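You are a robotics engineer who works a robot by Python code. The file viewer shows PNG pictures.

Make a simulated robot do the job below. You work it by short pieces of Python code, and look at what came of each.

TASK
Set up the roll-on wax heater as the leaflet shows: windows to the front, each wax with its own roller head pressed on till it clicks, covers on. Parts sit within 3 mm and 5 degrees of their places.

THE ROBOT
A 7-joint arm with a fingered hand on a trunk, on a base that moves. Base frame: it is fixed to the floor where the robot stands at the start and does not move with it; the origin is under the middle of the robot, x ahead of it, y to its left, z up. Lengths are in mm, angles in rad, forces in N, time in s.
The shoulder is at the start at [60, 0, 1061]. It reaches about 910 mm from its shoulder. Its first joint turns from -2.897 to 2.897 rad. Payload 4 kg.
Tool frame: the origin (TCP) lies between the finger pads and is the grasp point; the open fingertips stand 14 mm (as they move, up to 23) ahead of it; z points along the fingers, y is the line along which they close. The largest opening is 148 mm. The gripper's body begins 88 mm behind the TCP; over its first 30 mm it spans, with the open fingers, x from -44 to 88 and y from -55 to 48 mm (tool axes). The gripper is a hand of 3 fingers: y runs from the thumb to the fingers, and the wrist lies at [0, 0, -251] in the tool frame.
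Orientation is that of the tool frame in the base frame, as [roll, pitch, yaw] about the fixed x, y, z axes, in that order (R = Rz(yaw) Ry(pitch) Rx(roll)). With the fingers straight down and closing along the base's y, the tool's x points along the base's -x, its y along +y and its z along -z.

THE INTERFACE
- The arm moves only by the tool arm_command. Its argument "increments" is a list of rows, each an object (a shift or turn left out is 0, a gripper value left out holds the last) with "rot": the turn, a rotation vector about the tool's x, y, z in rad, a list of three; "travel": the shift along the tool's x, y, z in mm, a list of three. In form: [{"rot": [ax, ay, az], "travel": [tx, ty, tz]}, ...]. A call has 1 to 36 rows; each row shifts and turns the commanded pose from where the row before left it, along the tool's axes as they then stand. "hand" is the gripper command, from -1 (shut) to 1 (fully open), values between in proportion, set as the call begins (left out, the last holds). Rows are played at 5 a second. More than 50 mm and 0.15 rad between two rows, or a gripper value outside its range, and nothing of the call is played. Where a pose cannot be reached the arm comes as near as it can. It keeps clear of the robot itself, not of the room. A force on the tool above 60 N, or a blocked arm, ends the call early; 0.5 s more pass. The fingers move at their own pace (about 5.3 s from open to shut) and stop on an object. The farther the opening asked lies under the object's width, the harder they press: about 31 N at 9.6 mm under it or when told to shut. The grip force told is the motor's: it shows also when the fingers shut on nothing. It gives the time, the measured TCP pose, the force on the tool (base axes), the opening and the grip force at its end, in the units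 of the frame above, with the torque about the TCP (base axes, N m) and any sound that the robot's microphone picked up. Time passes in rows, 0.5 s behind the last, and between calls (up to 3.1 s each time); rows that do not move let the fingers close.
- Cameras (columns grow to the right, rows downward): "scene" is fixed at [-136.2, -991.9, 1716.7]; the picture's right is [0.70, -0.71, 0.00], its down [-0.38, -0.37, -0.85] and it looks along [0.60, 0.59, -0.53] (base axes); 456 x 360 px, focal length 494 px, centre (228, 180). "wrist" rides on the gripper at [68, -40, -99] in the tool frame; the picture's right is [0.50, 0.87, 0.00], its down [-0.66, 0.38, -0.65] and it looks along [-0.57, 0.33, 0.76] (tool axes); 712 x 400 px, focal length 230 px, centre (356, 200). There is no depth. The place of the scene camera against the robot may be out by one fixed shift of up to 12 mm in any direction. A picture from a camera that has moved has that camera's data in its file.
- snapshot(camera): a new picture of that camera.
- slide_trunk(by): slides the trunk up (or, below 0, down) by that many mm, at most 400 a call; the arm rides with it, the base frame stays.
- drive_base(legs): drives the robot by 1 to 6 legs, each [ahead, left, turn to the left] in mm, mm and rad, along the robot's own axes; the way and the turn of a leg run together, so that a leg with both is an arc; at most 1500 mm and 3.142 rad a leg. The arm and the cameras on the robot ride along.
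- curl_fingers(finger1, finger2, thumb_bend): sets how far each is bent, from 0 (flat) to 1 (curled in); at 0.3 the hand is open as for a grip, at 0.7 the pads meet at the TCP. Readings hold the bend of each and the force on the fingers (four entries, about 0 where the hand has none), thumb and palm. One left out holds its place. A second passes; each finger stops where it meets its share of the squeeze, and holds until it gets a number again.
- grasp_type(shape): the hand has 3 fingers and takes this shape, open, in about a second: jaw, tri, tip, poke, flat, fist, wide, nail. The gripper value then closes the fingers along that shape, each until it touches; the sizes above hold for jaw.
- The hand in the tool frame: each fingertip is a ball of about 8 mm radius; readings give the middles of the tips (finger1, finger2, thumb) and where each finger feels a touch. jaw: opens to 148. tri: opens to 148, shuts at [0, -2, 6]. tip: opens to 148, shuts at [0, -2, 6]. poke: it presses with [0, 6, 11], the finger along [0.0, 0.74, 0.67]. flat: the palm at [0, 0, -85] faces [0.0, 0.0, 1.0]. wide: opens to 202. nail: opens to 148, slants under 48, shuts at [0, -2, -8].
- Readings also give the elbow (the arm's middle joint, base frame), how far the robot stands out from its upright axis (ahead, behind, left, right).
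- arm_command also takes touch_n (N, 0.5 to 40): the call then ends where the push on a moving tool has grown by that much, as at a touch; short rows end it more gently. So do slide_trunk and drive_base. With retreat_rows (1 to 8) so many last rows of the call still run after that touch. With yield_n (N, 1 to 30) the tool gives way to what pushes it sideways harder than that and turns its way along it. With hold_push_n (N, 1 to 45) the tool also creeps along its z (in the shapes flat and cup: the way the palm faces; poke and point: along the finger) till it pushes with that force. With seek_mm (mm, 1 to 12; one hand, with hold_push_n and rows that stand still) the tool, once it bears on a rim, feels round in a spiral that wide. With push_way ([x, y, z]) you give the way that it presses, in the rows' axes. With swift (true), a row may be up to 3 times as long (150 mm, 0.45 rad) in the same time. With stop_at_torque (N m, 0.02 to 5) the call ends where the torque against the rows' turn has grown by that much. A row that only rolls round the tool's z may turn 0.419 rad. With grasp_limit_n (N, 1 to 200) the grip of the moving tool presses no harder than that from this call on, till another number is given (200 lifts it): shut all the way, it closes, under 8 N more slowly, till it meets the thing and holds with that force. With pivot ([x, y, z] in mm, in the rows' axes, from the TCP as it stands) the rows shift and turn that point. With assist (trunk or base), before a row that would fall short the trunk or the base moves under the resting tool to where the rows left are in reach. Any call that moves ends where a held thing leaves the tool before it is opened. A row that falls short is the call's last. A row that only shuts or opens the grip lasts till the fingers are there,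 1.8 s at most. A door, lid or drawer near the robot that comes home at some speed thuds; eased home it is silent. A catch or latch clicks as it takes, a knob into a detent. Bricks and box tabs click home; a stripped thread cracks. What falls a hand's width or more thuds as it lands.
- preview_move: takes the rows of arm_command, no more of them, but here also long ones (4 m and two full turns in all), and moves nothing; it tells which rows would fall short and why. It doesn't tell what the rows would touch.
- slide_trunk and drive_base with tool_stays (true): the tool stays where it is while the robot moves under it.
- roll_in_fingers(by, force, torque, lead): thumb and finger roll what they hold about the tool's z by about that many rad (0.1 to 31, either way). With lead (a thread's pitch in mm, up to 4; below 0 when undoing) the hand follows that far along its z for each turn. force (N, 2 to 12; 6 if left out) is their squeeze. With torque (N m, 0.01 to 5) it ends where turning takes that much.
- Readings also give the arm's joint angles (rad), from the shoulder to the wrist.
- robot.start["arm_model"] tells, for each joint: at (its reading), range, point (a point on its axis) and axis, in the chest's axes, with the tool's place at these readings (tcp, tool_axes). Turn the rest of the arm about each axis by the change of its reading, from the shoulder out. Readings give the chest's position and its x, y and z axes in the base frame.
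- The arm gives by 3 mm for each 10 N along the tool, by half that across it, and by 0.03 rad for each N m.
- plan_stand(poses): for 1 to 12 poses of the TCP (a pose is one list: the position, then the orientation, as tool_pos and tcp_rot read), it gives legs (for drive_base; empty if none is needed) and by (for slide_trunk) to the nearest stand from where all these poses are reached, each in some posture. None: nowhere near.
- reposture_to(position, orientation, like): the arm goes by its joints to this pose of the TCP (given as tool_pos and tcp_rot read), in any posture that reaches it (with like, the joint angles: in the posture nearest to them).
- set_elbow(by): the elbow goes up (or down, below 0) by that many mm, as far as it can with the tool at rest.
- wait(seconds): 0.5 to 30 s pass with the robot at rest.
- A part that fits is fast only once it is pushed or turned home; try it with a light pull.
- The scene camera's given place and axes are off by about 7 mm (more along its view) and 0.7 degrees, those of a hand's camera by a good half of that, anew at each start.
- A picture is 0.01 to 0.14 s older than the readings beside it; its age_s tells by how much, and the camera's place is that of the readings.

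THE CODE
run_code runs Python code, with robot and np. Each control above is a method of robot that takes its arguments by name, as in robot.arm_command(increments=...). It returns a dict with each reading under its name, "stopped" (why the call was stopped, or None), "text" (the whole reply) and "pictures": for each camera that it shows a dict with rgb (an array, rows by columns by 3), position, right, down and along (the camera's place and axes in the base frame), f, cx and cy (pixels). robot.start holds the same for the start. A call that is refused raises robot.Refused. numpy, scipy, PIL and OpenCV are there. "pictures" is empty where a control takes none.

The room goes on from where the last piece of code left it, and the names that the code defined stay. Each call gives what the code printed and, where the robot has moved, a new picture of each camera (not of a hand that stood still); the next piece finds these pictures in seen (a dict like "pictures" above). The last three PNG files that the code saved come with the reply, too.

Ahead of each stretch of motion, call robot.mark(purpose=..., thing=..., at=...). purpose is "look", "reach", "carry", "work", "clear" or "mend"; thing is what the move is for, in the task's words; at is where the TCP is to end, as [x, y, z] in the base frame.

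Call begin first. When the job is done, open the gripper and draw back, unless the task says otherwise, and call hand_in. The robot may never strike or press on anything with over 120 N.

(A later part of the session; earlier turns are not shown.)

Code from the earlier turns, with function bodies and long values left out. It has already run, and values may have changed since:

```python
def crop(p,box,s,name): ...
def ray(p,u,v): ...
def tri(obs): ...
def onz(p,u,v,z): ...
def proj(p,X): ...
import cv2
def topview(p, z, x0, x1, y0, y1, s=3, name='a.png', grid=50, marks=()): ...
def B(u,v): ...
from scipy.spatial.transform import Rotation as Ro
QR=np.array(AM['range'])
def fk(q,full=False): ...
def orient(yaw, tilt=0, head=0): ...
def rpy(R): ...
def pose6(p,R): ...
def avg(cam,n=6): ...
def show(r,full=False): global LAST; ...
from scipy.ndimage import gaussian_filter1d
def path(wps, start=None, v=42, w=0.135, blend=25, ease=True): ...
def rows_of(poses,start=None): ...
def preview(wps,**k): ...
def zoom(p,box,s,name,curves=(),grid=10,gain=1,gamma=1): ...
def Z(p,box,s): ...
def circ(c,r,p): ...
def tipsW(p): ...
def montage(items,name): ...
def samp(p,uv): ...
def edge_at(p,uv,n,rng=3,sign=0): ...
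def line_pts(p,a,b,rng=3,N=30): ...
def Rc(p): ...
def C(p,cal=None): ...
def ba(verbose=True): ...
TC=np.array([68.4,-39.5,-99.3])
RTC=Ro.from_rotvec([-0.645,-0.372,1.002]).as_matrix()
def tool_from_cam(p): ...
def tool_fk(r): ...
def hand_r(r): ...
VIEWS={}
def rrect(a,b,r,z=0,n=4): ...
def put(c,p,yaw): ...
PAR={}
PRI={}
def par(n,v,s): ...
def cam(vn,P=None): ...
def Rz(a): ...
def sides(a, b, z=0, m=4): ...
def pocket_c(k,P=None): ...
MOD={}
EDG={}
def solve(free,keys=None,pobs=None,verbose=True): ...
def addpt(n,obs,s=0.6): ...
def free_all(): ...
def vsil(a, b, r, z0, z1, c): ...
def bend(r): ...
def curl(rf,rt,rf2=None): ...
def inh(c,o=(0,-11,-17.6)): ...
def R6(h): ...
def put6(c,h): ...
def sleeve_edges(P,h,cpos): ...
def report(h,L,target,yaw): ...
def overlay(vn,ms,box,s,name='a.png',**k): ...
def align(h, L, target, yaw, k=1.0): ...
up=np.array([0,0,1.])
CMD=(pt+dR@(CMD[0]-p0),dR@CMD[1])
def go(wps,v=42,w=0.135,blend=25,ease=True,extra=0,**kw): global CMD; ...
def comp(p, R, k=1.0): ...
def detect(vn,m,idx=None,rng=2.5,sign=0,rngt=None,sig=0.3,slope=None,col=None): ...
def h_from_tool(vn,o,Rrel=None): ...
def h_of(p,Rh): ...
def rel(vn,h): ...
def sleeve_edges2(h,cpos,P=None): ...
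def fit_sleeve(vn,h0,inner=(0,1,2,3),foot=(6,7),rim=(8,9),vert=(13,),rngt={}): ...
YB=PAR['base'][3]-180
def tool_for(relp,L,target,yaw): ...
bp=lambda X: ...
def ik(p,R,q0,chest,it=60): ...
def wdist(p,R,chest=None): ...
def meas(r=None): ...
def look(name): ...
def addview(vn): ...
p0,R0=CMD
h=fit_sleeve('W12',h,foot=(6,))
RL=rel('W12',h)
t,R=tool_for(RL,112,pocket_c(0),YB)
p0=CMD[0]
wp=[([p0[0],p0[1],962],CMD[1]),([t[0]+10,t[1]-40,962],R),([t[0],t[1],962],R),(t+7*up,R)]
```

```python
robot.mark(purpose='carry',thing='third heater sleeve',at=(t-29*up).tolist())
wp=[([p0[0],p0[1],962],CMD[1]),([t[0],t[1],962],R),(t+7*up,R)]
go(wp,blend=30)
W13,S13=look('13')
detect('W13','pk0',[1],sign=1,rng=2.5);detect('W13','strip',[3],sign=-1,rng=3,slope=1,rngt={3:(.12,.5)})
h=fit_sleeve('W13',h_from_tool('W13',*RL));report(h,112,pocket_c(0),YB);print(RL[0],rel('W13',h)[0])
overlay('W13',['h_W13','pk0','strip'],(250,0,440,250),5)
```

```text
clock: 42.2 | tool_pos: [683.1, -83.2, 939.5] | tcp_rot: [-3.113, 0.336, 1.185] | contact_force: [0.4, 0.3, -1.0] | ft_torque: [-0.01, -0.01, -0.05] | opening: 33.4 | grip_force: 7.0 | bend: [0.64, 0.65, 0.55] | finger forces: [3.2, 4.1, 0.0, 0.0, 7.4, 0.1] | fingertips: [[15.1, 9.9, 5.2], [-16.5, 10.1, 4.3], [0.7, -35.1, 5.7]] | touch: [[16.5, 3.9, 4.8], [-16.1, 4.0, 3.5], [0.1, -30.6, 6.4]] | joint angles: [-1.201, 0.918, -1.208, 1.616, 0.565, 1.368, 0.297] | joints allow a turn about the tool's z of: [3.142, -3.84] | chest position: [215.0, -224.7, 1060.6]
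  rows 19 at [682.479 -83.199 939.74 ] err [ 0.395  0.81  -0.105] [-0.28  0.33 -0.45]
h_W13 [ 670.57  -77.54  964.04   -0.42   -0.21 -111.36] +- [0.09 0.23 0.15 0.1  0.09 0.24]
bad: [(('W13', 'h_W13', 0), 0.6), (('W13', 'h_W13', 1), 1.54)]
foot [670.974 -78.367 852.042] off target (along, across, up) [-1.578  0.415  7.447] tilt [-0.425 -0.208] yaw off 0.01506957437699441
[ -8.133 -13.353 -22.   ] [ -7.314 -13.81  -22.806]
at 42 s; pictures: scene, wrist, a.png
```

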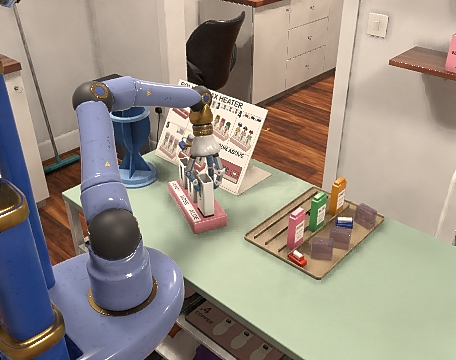

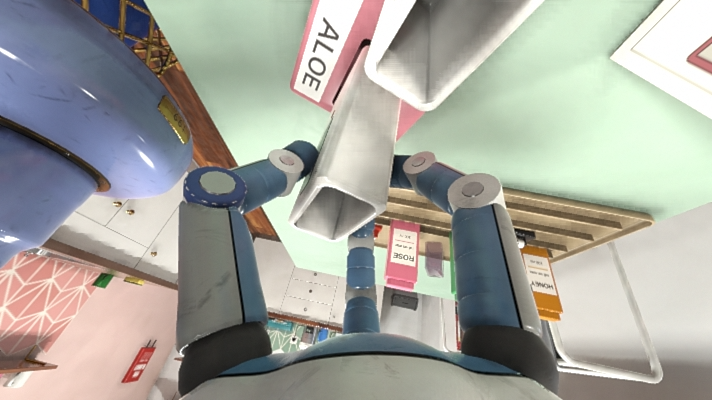

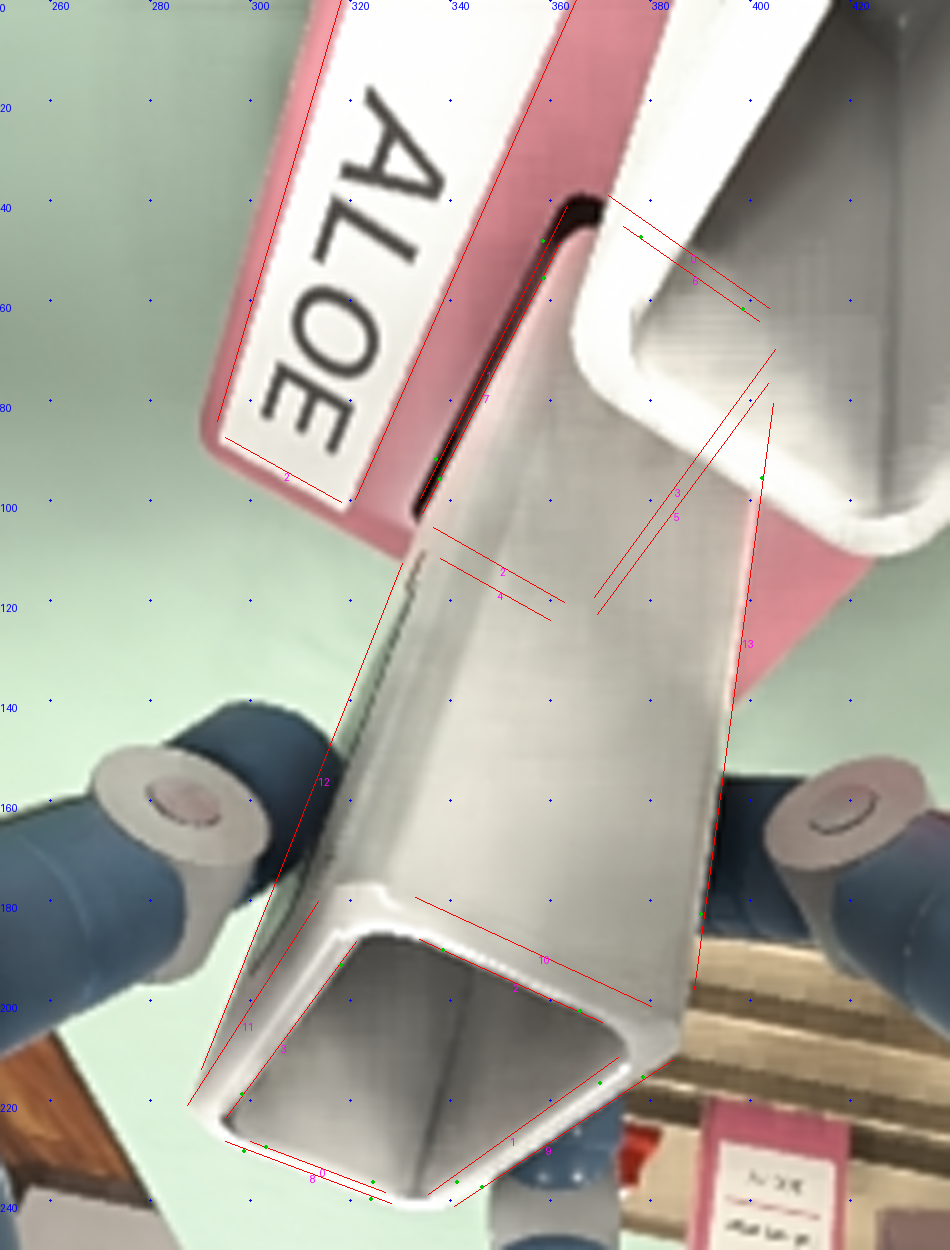

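```python
detect('W13','strip',[3],sign=-1,rng=3,slope=1,rngt={3:(0,.35)});detect('W13','strip',[2],sign=-1,rng=3.5)
PRI['vW13']=(np.zeros(6),np.array([2,2,2,.06,.06,.06]))
BASE0=PAR['base'].copy();PRI0=PRI['base'];PRI['base']=(BASE0,np.array([3,3,.05,.3]))
solve(['base'],[k for k in EDG if k[0]=='W13' and k[1]!='h_W13'],[],verbose=2);print(BASE0)
h=fit_sleeve('W13',h,inner=(0,2,3),foot=(7,),rngt={13:(0,.7)});report(h,112,pocket_c(0),YB)
report(h_from_tool('W13',*RL),112,pocket_c(0),YB)
overlay('W13',['h_W13','pk0','strip'],(280,20,420,130),8)
zoom(cam('W12'),(280,20,420,130),8,'b.png',grid=20)
```

```text
base [699.54  -1.85 844.6   68.67] +- [0.3  0.36 0.05 0.25]
bad: []
[700.956  -0.612 844.595  68.628]
h_W13 [ 670.37  -78.36  963.58   -0.79   -0.07 -111.77] +- [0.09 0.32 0.18 0.16 0.11 0.26]
bad: [(('W13', 'h_W13', 0), 0.74)]
foot [670.51  -79.894 851.592] off target (along, across, up) [-1.658  1.348  6.997] tilt [-0.787 -0.073] yaw off -0.39443817023109773
foot [669.937 -79.205 851.539] off target (along, across, up) [-2.09   0.563  6.944] tilt [-0.276  0.328] yaw off -0.44830011598025976
at 42 s; pictures: a.png, b.png
```

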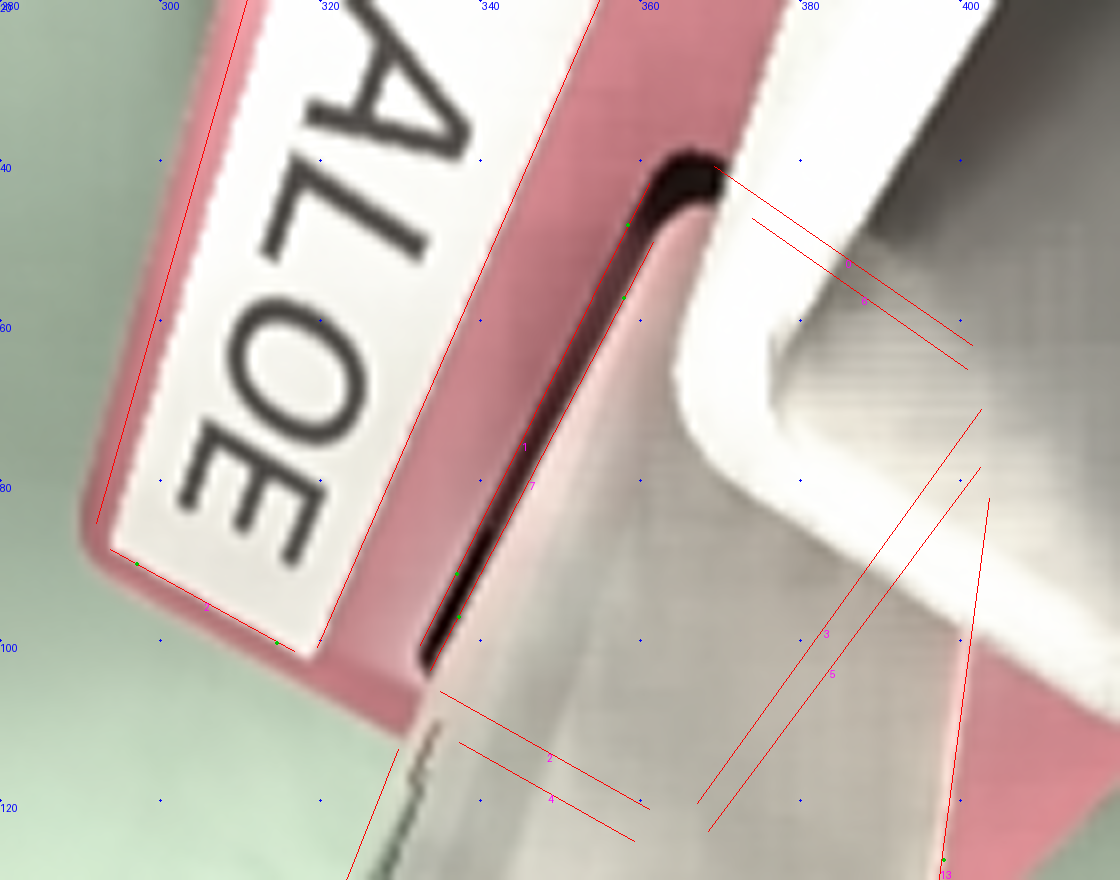

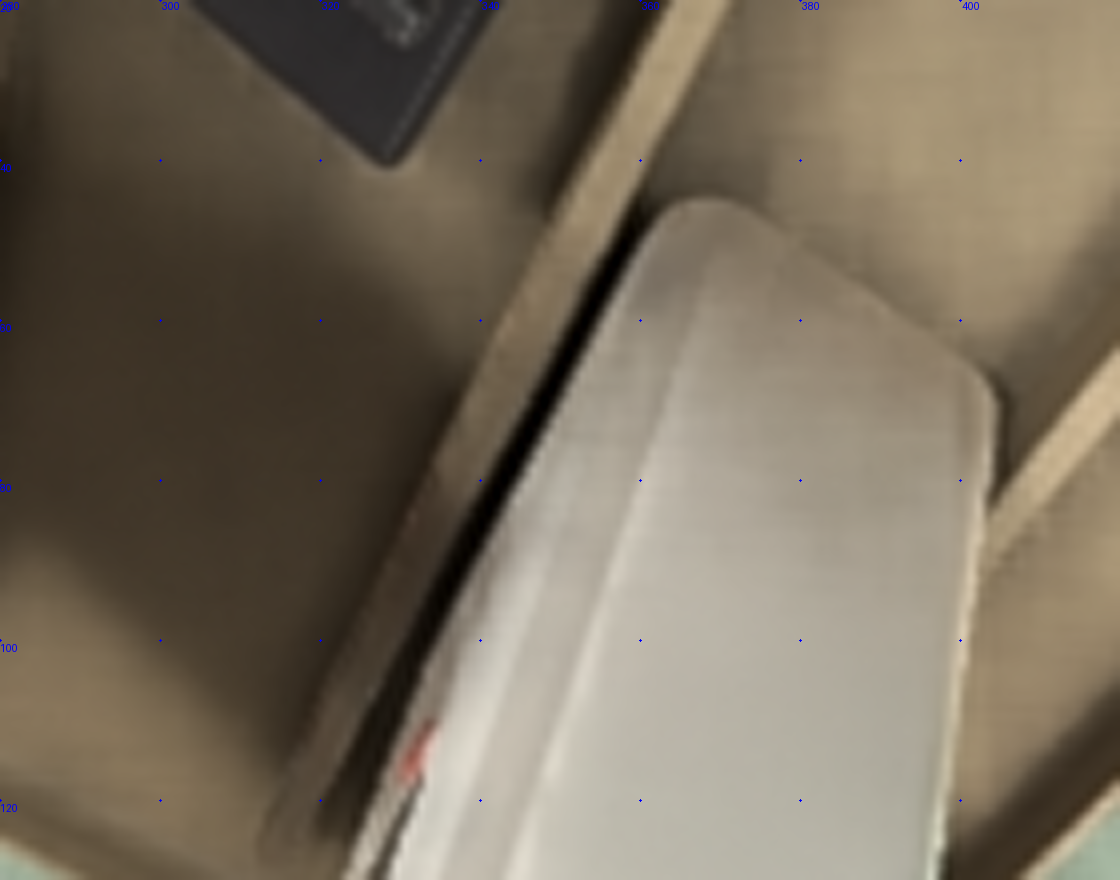

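```python
p,R=align(h,112,pocket_c(0)+Rz(YB)@[0,.2,0],YB,0.7)
print(p-CMD[0])
go([(p+3.5*up,R),(p-29.7*up,R)],v=4,blend=0,ease=False,touch_n=6,extra=2)
print('depth',p[2]-CMD[0][2])
W14,S14=look('14')
h=fit_sleeve('W14',h_from_tool('W14',*rel('W13',h)),inner=(0,2,3),foot=(),rngt={13:(0,.6)});report(h,112,pocket_c(0),YB)
# wax models from earlier pictures
zoom(cam('W3'),(70,0,290,200),6,'a.png',grid=20)
zoom(cam('W12'),(60,0,280,200),6,'b.png',grid=20)
zoom(cam('W6'),(380,0,712,240),4,'c.png',grid=20)
```

```text
[-1.57  -1.917 -7.051]
clock: 44.8 | tool_pos: [681.6, -84.5, 904.2] | tcp_rot: [-3.11, 0.324, 1.194] | contact_force: [0.2, 1.2, 4.1] | mean force: [0.28, 1.29, 3.56] | ft_torque: [0.05, 0.05, -0.01] | opening: 33.2 | grip_force: 8.3 | bend: [0.65, 0.65, 0.55] | finger forces: [3.6, 4.3, 0.1, 0.0, 8.2, 0.0] | fingertips: [[16.0, 10.5, 3.8], [-16.5, 10.1, 4.3], [0.7, -35.1, 5.7]] | touch: [[15.6, 3.5, 5.2], [-16.1, 3.9, 4.0], [-0.9, -29.4, 5.1]] | joint angles: [-1.189, 0.96, -1.168, 1.665, 0.62, 1.288, 0.267] | joints allow a turn about the tool's z of: [3.142, -4.538] | chest position: [214.5, -225.3, 1062.3]
  rows 12 at [681.57  -85.299 904.263] err [1.056 0.627 1.169] [-0.08  0.22 -0.28]
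depth 29.700000000000045
h_W14 [ 669.49  -80.98  928.69   -0.8    -0.18 -111.48] +- [0.1  0.53 0.29 0.33 0.32 0.3 ]
bad: []
foot [669.838 -82.544 816.701] off target (along, across, up) [  1.055   1.688 -27.894] tilt [-0.798 -0.18 ] yaw off -0.1062192343948567
at 45 s; pictures: scene, wrist, a.png, b.png, c.png
```

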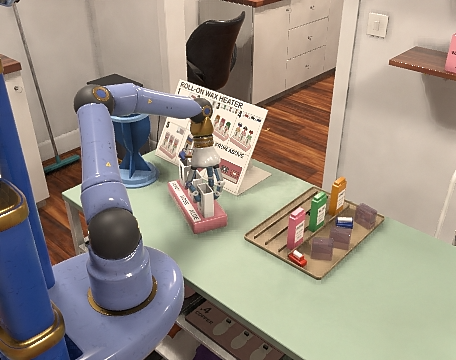

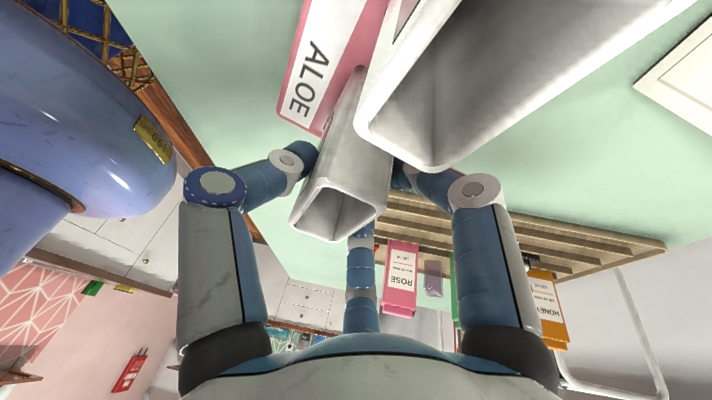

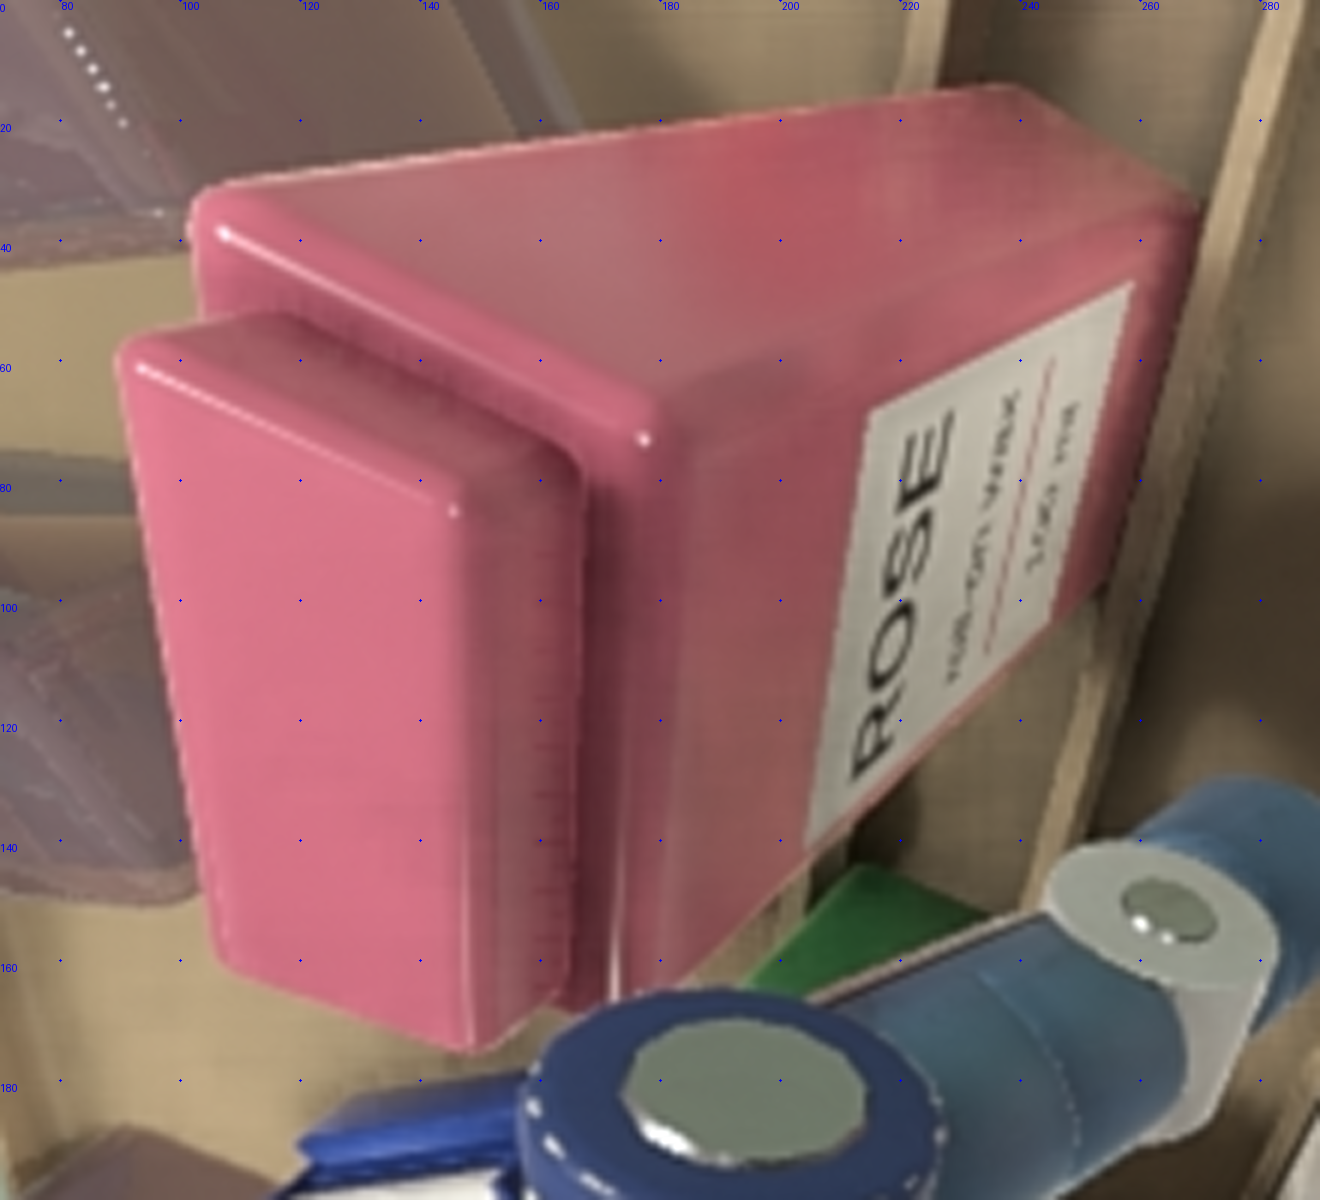

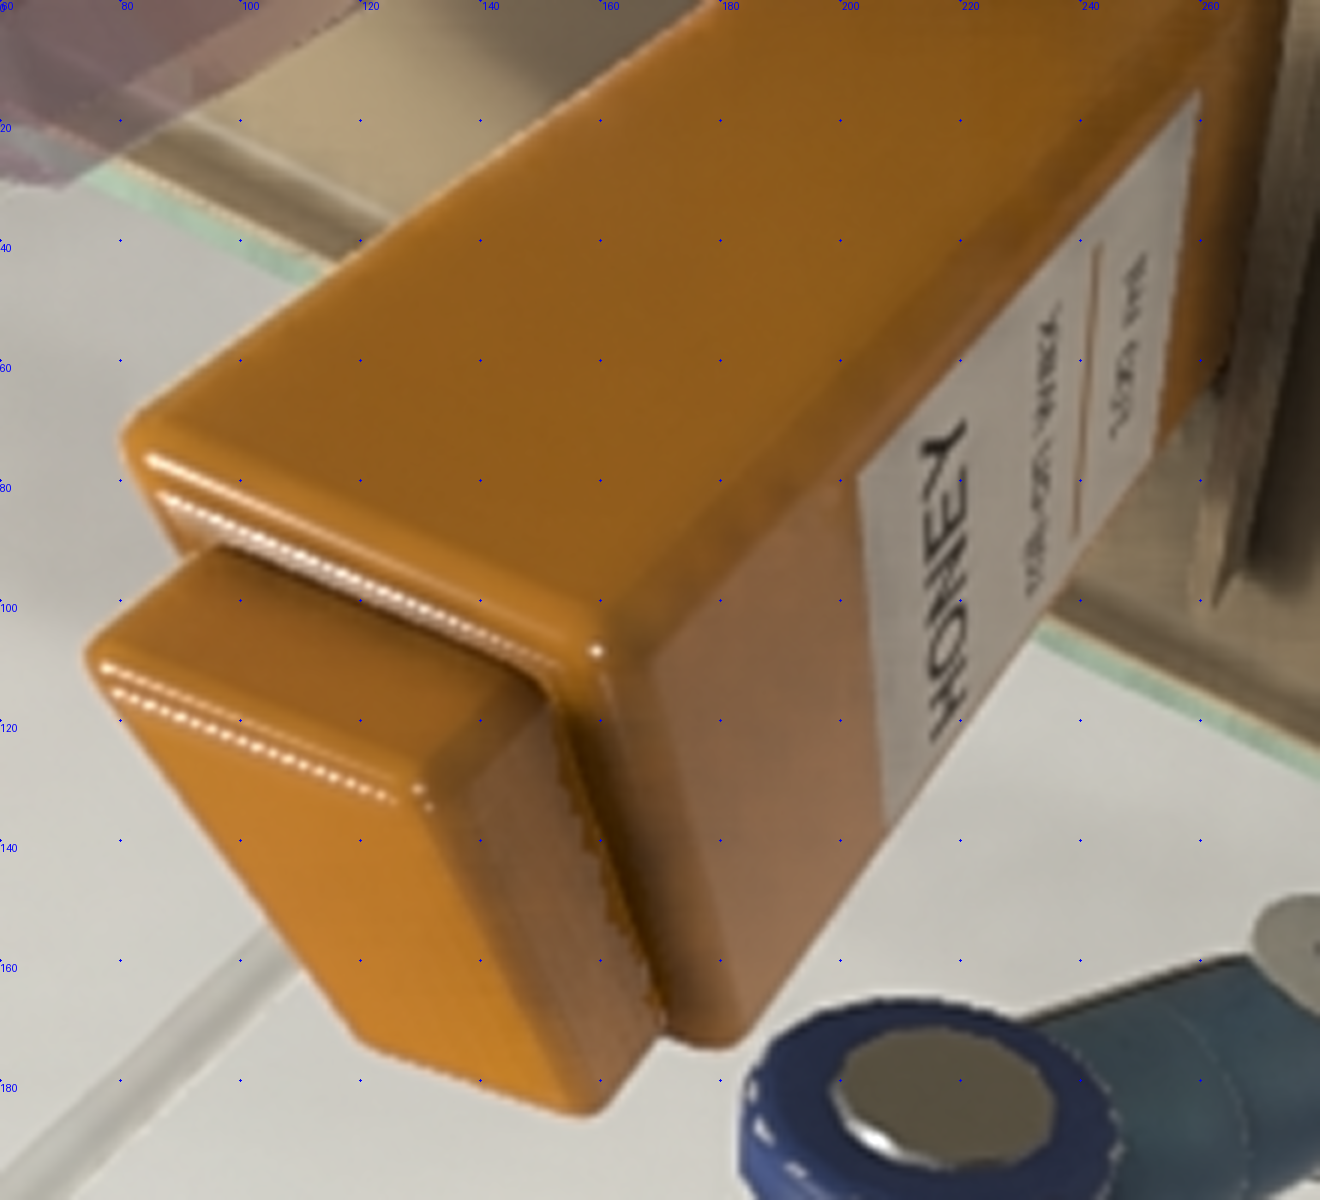

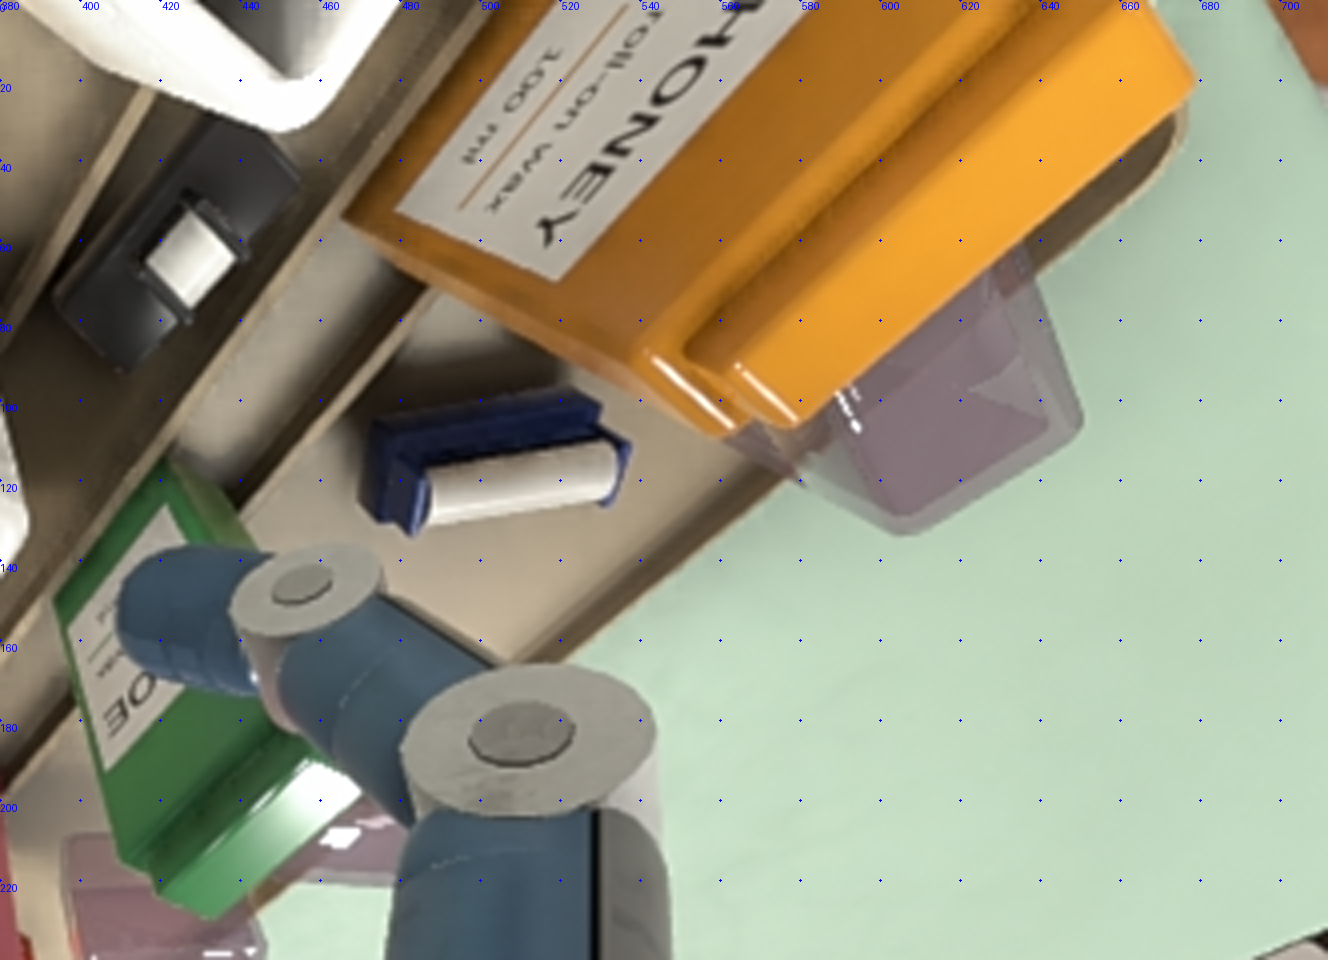

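```python
def camtool():
    x=PAR['wrist'];R=RTC@Ro.from_rotvec(np.radians(x[3:])).as_matrix()
    return dict(position=TC+RTC@x[:3],right=R[:,0],down=R[:,1],along=R[:,2],f=229.8,cx=356,cy=200)
ct=camtool();print(ct['position'])
def onplane(u,v,e,n,off):
    o,d=ray(ct,u,v);X=o+d*(off-o@n)/(d@n);return np.array([X@e,X[2]]).round(1)
eT=np.array([0,-1.,0]);nT=np.array([1.,0,0]);e1=np.array([.866,.5,0]);n1=np.array([.5,-.866,0])
for r_,k_,d_ in ((82,(192.5,181),(200.5,123)),(56.7,(186,182),(252.5,146)),(50.5,(190,181),(260,149.5)),(34.7,(218,184),(287,160))): print('thumb',r_,onplane(*k_,eT,nT,10),onplane(*d_,eT,nT,9))
for r_,k_,d_ in ((82,(536.5,183),(521.5,123.5)),(39,(511,183),(455.5,146)),(26.5,(484,186),(430,156)),(20,(469,190.5),(419,162)),(15,(464,192),(411.5,165.5))): print('f1',r_,onplane(*k_,e1,n1,10),onplane(*d_,e1,n1,9))
c3=cam('W3');c2=cam('W2');c12=cam('W12');c6=cam('W6')
print(tri([(c3,70+460/6,508/6),(c2,280+262/6,90+207/6)]),tri([(c3,70+122/6,358/6),(c2,280+168/6,90+160/6)]),tri([(c3,70+475/6,1055/6),(c2,280+158/6,90+432/6)]))
print('label',tri([(c12,60+857/6,475/6),(c6,380+556/4,281/4)]),tri([(c12,60+1199/6,88/6),(c6,380+394/4,211/4)]))
```

```text
[  70.177  -43.731 -102.716]
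thumb 82 [ 65.6 -46.8] [ 77.5 -16.1]
thumb 56.7 [ 66.7 -48.1] [ 57.7 -16. ]
thumb 50.5 [ 66.1 -47.1] [ 54.6 -16.1]
thumb 34.7 [ 59.5 -44.3] [ 43.1 -15.1]
f1 82 [ 64.9 -48. ] [ 76.5 -16.3]
f1 39 [ 59.6 -44.5] [ 52.5 -11.8]
f1 26.5 [ 52.6 -41.5] [ 41.3 -10.7]
f1 20 [ 47.9 -40.9] [ 35.9 -11.4]
f1 15 [ 46.2 -40.7] [ 32.2 -11.5]
(array([ 754.3, -336. ,  924.7]), [0.7, 0.7]) (array([ 755.2, -350.1,  924.7]), [0.8, 0.8]) (array([ 795.5, -333.9,  924.5]), [0.1, 0.1])
label (array([ 972.3, -317.9,  893.5]), [0.4, 0.4]) (array([ 971.9, -317.5,  836.6]), [0.3, 0.3])
at 45 s; pictures: none, as the robot has not moved
```

```python
FR=np.array([8,15,20,26.5,37,50.5,56.7,82])
FK_=np.array([[42,-40,24.5,-10],[46.5,-40.7,30,-11.5],[49,-41,34,-12],[53.5,-42,39.5,-12],[59.5,-44.4,48,-13.5],[66,-47,55,-15],[66.5,-48,58,-16],[65.5,-47.5,77,-16]])
FE=np.array([[.866,.5,0],[-.866,.5,0],[0,-1,0]])
def hand_caps(rs,tips=None):
    caps=[]
    for j,(e,r) in enumerate(zip(FE,rs)):
        k=[np.interp(r,FR,FK_[:,i]) for i in range(4)]
        b=36*e-95*up;kn=k[0]*e+k[1]*up;d=k[2]*e+k[3]*up;t=r*e+6*up if tips is None else tips[j]
        caps+=[(b,kn,11.5),(kn,kn+.01,14),(kn,d,10),(d,d+.01,11.5),(d,t,8.3)]
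    return caps
def seg_dist(P0,P1,A,B):
    # distance between segments P0[i]-P1[i] and A-B, by sampling A-B
    Q=A+np.linspace(0,1,12)[:,None]*(B-A);D=P1-P0
    t=np.clip(np.einsum('ijk,ik->ij',Q[None]-P0[:,None],D)/np.sum(D*D,1)[:,None],0,1)
    return np.linalg.norm(P0[:,None]+t[...,None]*D[:,None]-Q[None],axis=-1).min(1)
def hidden_by_hand(vn,X,cpos,margin=1.0):
    V=VIEWS[vn];t,R=V['tool'];Xt=(X-t)@R;c=np.tile(R.T@(cpos-t),(len(X),1));hid=np.zeros(len(X),bool)
    for A,B,r in hand_caps(np.hypot(*V['tips'][:,:2].T),V['tips']): hid|=seg_dist(c,Xt,A,B)<r+margin
    if V['cam']=='wrist': hid|=proj(cam(vn),X)[:,1]>330
    return hid
def hidden_by_box(X,c,box,shrink=.4):
    cen,half,r=box;hf=half-shrink-.3*r;D=X-c
    with np.errstate(divide='ignore',invalid='ignore'):
        t0=(cen-hf-c)/D;t1=(cen+hf-c)/D
    a=np.minimum(t0,t1).max(1);b=np.maximum(t0,t1).min(1);return (a<b)&(a<.995)&(b>0)
EDGES=[(k,s1,s2) for k in range(3) for s1 in(-1,1) for s2 in(-1,1)]
def box_sil(box,c,which=None):
    cen,half,r=box;out={}
    for k,s1,s2 in (EDGES if which is None else which):
        i,j=(k+1)%3,(k+2)%3;q=cen.copy();q[i]+=s1*(half[i]-r);q[j]+=s2*(half[j]-r)
        d=c-q;f1,f2=s1*d[i]>r,s2*d[j]>r
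        if which is None and f1==f2: continue
        n=np.zeros(3);n[i],n[j]=-d[j],d[i];n/=np.linalg.norm(n)
        if n[i]*s1+n[j]*s2<0:n=-n
        e=np.zeros(3);e[k]=max(half[k]-r-.7,.3);out[(k,s1,s2)]=(q+r*n-e,q+r*n+e,n)
    return out
def bx(a,b,z0,z1,r,x=0,y=0): return (np.array([x,y,(z0+z1)/2.]),np.array([a/2,b/2,abs(z1-z0)/2.]),r)
par('wd',[50,24,109,3,42,16,10,1.5],[2,2,3,1,2,2,2,.7]);par('wl',[40,-21.5,-78.5],[3,3,3])
def wax_shape(P):
    w=P['wd'];a,z0,z1=P['wl'];y=w[1]/2+.2;L={}
    for s in(-1,1):
        L[('L',s,0)]=(np.array([-a/2+1,s*y,z0]),np.array([a/2-1,s*y,z0]),up);L[('L',s,1)]=(np.array([-a/2+1,s*y,z1]),np.array([a/2-1,s*y,z1]),-up)
        for q in(-1,1):L[('L',s,2+q*.5)]=(np.array([q*a/2,s*y,z0-1]),np.array([q*a/2,s*y,z1+1]),np.array([q,0,0.]))
    return [bx(w[0],w[1],0,-w[2],w[3]),bx(w[4],w[5],w[6],-2,w[7])],L
def chroma(c): return c/(c.sum(-1,keepdims=True)+12)
def sig(x): return 1/(1+np.exp(-np.clip(x,-30,30)))
def hsv(c):
    sh=c.shape;o=cv2.cvtColor((c.reshape(-1,1,3)/255).astype(np.float32),cv2.COLOR_RGB2HSV).reshape(sh);return o[...,0],o[...,1],o[...,2]
def huef(h0,dh,smin):
    def f(c):
        h,s,v=hsv(c);return sig((dh-np.abs((h-h0+180)%360-180))/3)*sig((s-smin)/.03)
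    return f
COL=dict(pink=huef(348,17,.27),green=huef(125,35,.36),orange=huef(32,14,.58),red=huef(3,14,.55),blue=huef(232,16,.4),black=lambda c:sig((.25-hsv(c)[1])/.04)*sig((.36-hsv(c)[2])/.04))
OBJ={}  # name: (shape fn, pose fn, colour)
def detect_obj(vn,name,rng=2.5,skip=(),only=None,labels=True,occl=(),sg=.3,zmin=None,thr=.4):
    shape,pose,col=OBJ[name];c=cam(vn);h=pose(PAR);cl=R6(h).T@(c['position']-h[:3]);boxes,lines=shape(PAR);m=name+'@'+vn
    for k in [k for k in EDG if k[1]==m]:EDG.pop(k)
    segs={(b,e):s for b,B in enumerate(boxes) for e,s in box_sil(B,cl).items()}
    if labels: segs.update({k:s for k,s in lines.items() if k[1]*(cl[1]-s[0][1])/np.linalg.norm(cl-s[0])>.2})
    keys=list(segs)
    def f(P):
        boxes,lines=shape(P)
        return put6(np.array([lines[k][:2] if k[0]=='L' else box_sil(boxes[k[0]],cl,[k[1]])[k[1]][:2] for k in keys]),pose(P))
    MOD[m]=f
    for i,k in enumerate(keys):
        if i in skip or (only is not None and i not in only):continue
        A,B,n3=segs[k];a,b=proj(c,put6(np.array([A,B]),h));L=np.linalg.norm(b-a)
        if L<2 or min((put6(np.array([A,B]),h)-c['position'])@c['along'])<10:continue
        N=int(np.clip(L/1.5,3,30));Xl=A+np.linspace(0,1,N)[:,None]*(B-A);X=put6(Xl,h);uv=proj(c,X)
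        ok=(uv[:,0]>3)&(uv[:,1]>3)&(uv[:,0]<c['cx']*2-3)&(uv[:,1]<c['cy']*2-3)&~hidden_by_hand(vn,X,c['position'])
        if zmin is not None: ok&=X[:,2]>zmin
        for bi,Bx in enumerate(boxes):
            if bi!=k[0]: ok&=~hidden_by_box(Xl,cl,Bx)
        for Bx,ho in occl: ok&=~hidden_by_box((X-ho[:3])@R6(ho),R6(ho).T@(c['position']-ho[:3]),Bx,-1.5)
        if ok.sum()<3:continue
        uv=uv[ok];d=(b-a)/L;n=np.array([-d[1],d[0]])
        if n@(proj(c,put6((A+B)/2+n3,h))-proj(c,put6((A+B)/2,h)))<0:n=-n
        t=np.arange(-rng,rng+.01,.125);Pq=uv[:,None]+t[None,:,None]*n
        g=np.linalg.norm(samp(c,Pq+.7*n)-samp(c,Pq-.7*n),axis=-1)
        w=COL[col](samp(c,Pq-2*n))-COL[col](samp(c,Pq+2*n)) if col else np.ones_like(g)
        if k[0]=='L':w=-w
        w=np.clip(w/.5,0.03,1);g2=gaussian_filter1d(g*w,2.5,axis=1,mode='nearest');j=g2.argmax(1);ii=np.arange(len(j))
        good=(j>0)&(j<len(t)-1)&(w[ii,j]>thr)&(g[ii,j]>8)
        if good.sum()>=3: EDG[(vn,m,i)]=(Pq[ii,j][good],sg*np.sqrt(good.sum()/2))
    return m
for nm,xy in (('pink',(775,-342.5)),('green',(884,-336.5)),('orange',(993,-330))):
    par('w'+nm,[*xy,2.8],[10,10,5]);OBJ['w'+nm]=(wax_shape,lambda P,nm=nm:np.array([*P['w'+nm][:2],P['wz'][0],0,0,P['w'+nm][2]]),nm)
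par('wz',[915],[3])
WV=[('W2','pink'),('W3','pink'),('W13','pink'),('W14','pink'),('S0','pink'),('W1','pink'),('W2','green'),('W3','green'),('W6','green'),('S0','green'),('W8','green'),('W2','orange'),('W3','orange'),('W6','orange'),('W7','orange'),('W11','orange'),('W12','orange'),('S0','orange')]
for vn in ('W7',):addview(vn)
for rg in (4,2.5,1.5):
    ms=[detect_obj(vn,'w'+nm,rg if vn[0]=='W' else 1.5) for vn,nm in WV]
    solve(['wpink','wgreen','worange','wz','wd','wl','vW7','vW11','vW12','vW13','vW14'],[k for k in EDG if k[1] in ms],[],verbose=(rg<2)*2)
overlay('W3',['wpink@W3','wgreen@W3','worange@W3'],(70,0,290,345),4,'a.png')
overlay('W12',['worange@W12'],(60,0,280,200),5,'b.png')
```

```text
wpink [ 774.85 -341.66    3.15] +- [0.08 0.05 0.14]
wgreen [ 884.31 -336.55    3.02] +- [0.1  0.07 0.24]
worange [ 992.97 -331.31    2.88] +- [0.05 0.08 0.13]
wz [915.45] +- [0.12]
wd [ 49.21  23.74 106.77   2.48  43.55  17.32   9.88   2.46] +- [0.16 0.11 0.26 0.24 0.17 0.24 0.14 0.38]
wl [ 39.37 -24.29 -84.6 ] +- [0.16 0.15 0.2 ]
vW7 [-0.61 -0.38 -0.57  0.02 -0.02 -0.03] +- [0.34 0.23 0.34 0.05 0.06 0.06]
vW11 [-0.17 -2.15 -0.64  0.08 -0.06  0.  ] +- [0.29 0.23 0.38 0.05 0.06 0.05]
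vW12 [-0.28 -1.47 -2.13  0.02 -0.05 -0.  ] +- [0.2  0.16 0.17 0.05 0.05 0.05]
vW13 [ 0.46 -1.86 -2.47  0.01 -0.   -0.  ] +- [0.51 0.56 1.2  0.06 0.06 0.06]
vW14 [ 0.33 -0.86 -0.09  0.06  0.02 -0.02] +- [0.37 0.39 0.53 0.05 0.05 0.06]
bad: [(('W3', 'wpink@W3', 2), 0.87), (('W13', 'wpink@W13', 4), 0.7), (('W13', 'wpink@W13', 10), 1.15), (('W13', 'wpink@W13', 11), 0.88), (('W14', 'wpink@W14', 1), 0.96), (('W14', 'wpink@W14', 4), 0.82), (('S0', 'wpink@S0', 0), 0.62), (('S0', 'wpink@S0', 2), 0.71), (('W1', 'wpink@W1', 5), 0.82), (('W1', 'wpink@W1', 13), 0.71), (('W2', 'wgreen@W2', 5), 0.77), (('W2', 'wgreen@W2', 7), 0.63), (('W3', 'wgreen@W3', 6), 0.8), (('S0', 'wgreen@S0', 2), 0.61), (('S0', 'wgreen@S0', 11), 0.9), (('W8', 'wgreen@W8', 1), 1.13), (('W8', 'wgreen@W8', 13), 0.67), (('W2', 'worange@W2', 7), 1.07), (('W3', 'worange@W3', 4), 0.72), (('W3', 'worange@W3', 6), 0.65), (('W6', 'worange@W6', 6), 0.88), (('W7', 'worange@W7', 2), 0.82), (('W11', 'worange@W11', 0), 0.67), (('W12', 'worange@W12', 1), 0.72), (('S0', 'worange@S0', 0), 1.02)]
at 45 s; pictures: a.png, b.png
```

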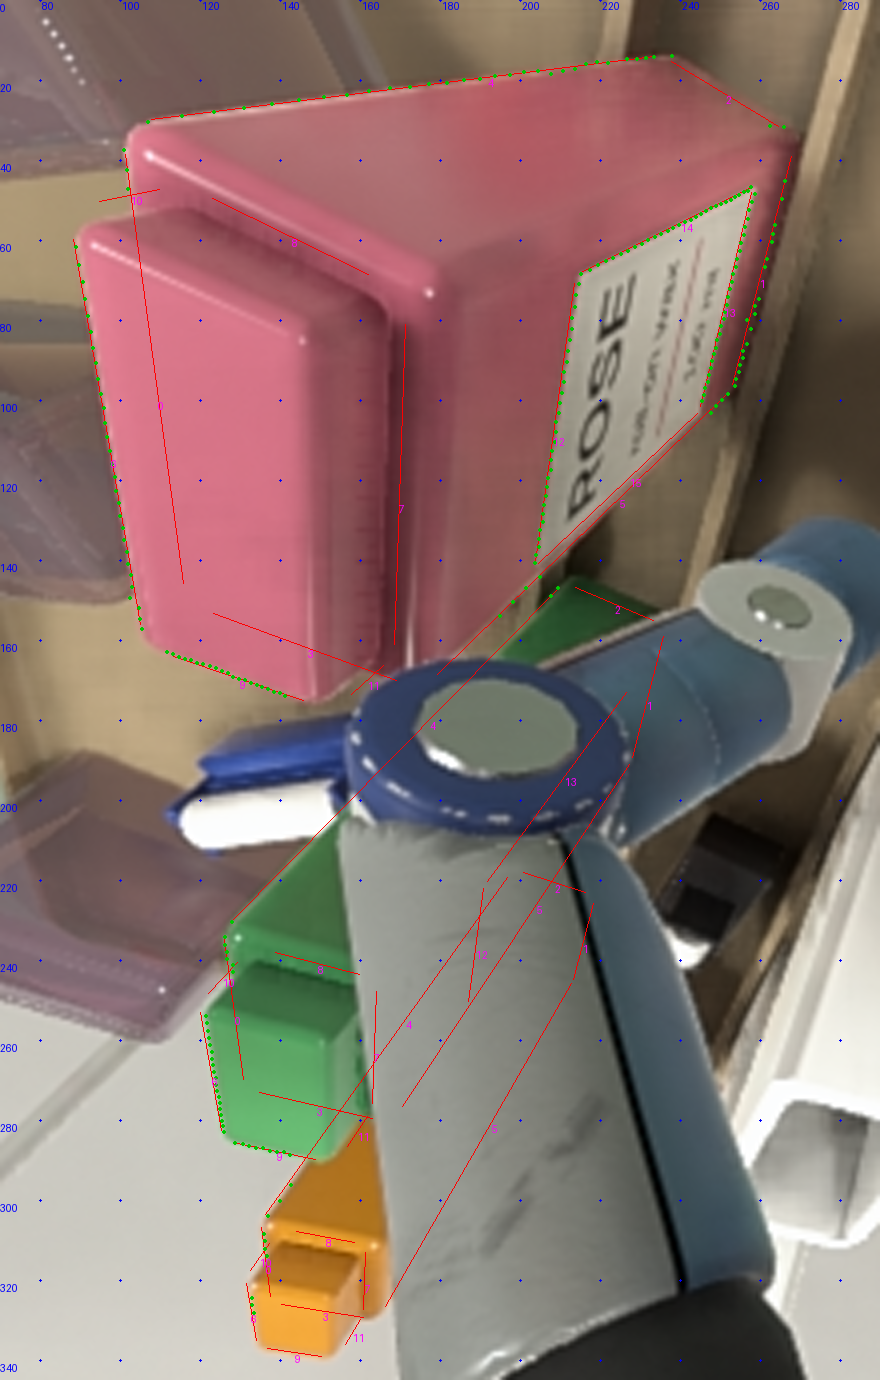

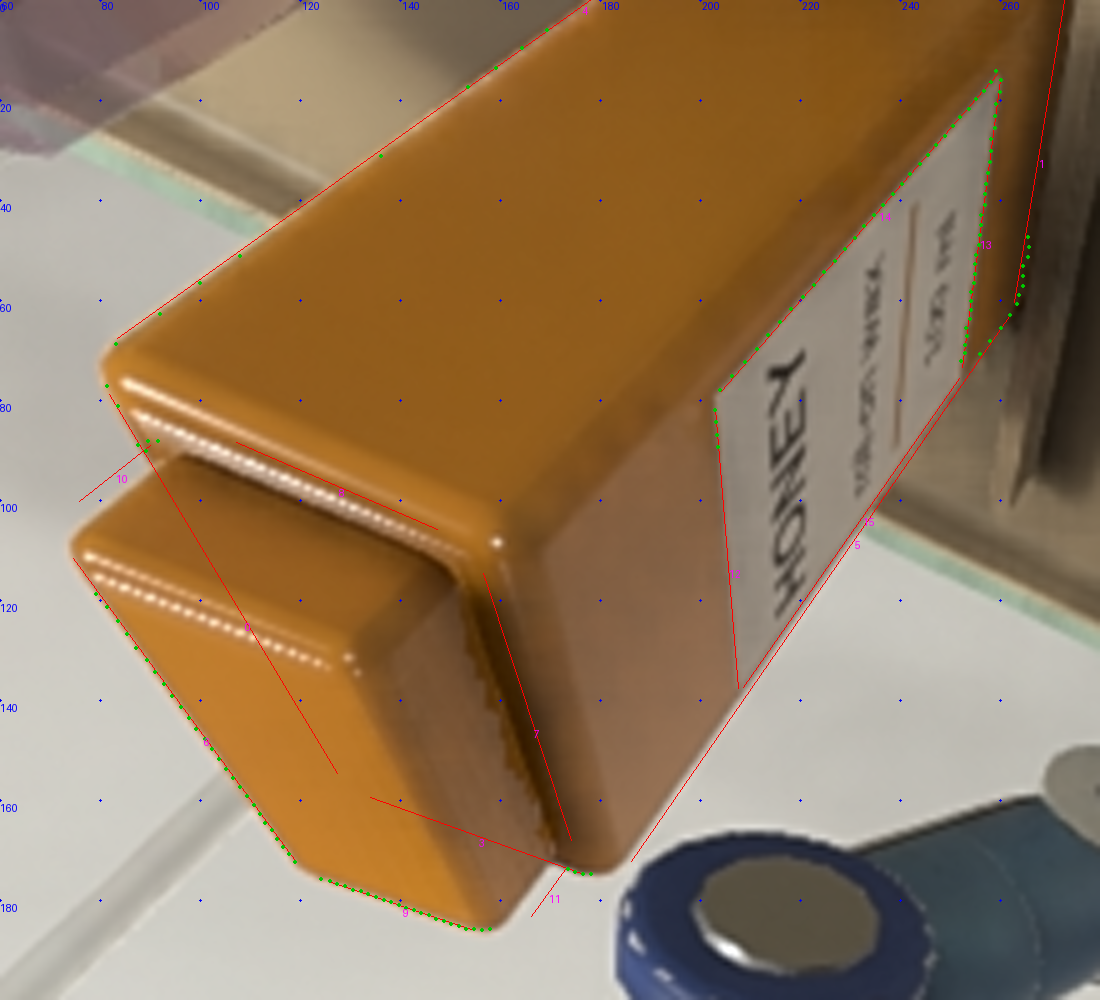

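```python
PAR['wd'][4:]=[41,16,10.6,1.5]
COL['orange']=huef(30,14,.45)
for rg in (3,2,1.5):
    ms=[detect_obj(vn,'w'+nm,rg if vn[0]=='W' else 1.5) for vn,nm in WV]
    solve(['wpink','wgreen','worange','wz','wd','wl','vW7','vW11','vW12','vW13','vW14'],[k for k in EDG if k[1] in ms],[],verbose=(rg<2)*2)
overlay('W3',['wpink@W3','wgreen@W3','worange@W3'],(70,0,290,345),4,'a.png')
overlay('W12',['worange@W12'],(60,0,280,200),5,'b.png')
```

```text
wpink [ 774.84 -341.74    2.73] +- [0.08 0.05 0.16]
wgreen [ 884.02 -336.54    2.6 ] +- [0.1  0.07 0.23]
worange [ 993.51 -331.26    2.88] +- [0.06 0.07 0.13]
wz [916.84] +- [0.12]
wd [ 50.91  24.33 109.28   5.09  41.85  16.09   9.43   2.95] +- [0.15 0.11 0.26 0.21 0.17 0.16 0.15 0.28]
wl [ 40.13 -25.29 -85.33] +- [0.16 0.15 0.21]
vW7 [-0.1  -0.76 -0.19  0.02 -0.03 -0.02] +- [0.27 0.17 0.23 0.05 0.06 0.06]
vW11 [ 0.22 -1.66 -0.91  0.08 -0.05 -0.03] +- [0.26 0.22 0.29 0.06 0.06 0.05]
vW12 [-0.29 -0.91 -1.72  0.05 -0.07 -0.08] +- [0.21 0.16 0.17 0.05 0.06 0.05]
vW13 [ 0.23 -1.54 -3.46  0.01  0.01  0.01] +- [0.49 0.55 1.11 0.06 0.06 0.06]
vW14 [ 0.3  -0.62 -0.43  0.04  0.02 -0.02] +- [0.37 0.4  0.53 0.05 0.05 0.06]
bad: [(('W3', 'wpink@W3', 1), 0.68), (('W3', 'wpink@W3', 2), 0.71), (('W3', 'wpink@W3', 5), 0.68), (('W13', 'wpink@W13', 1), 0.7), (('W13', 'wpink@W13', 3), 0.6), (('W13', 'wpink@W13', 4), 0.72), (('W14', 'wpink@W14', 1), 1.37), (('W14', 'wpink@W14', 4), 0.74), (('S0', 'wpink@S0', 0), 0.69), (('S0', 'wpink@S0', 2), 0.64), (('W1', 'wpink@W1', 5), 0.8), (('W2', 'wgreen@W2', 5), 0.62), (('W3', 'wgreen@W3', 4), 0.69), (('S0', 'wgreen@S0', 2), 0.72), (('W8', 'wgreen@W8', 1), 1.27), (('W6', 'worange@W6', 6), 0.91), (('W11', 'worange@W11', 1), 0.76), (('W11', 'worange@W11', 5), 0.62), (('W12', 'worange@W12', 1), 0.97), (('S0',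 'worange@S0', 0), 1.06)]
at 45 s; pictures: a.png, b.png
```

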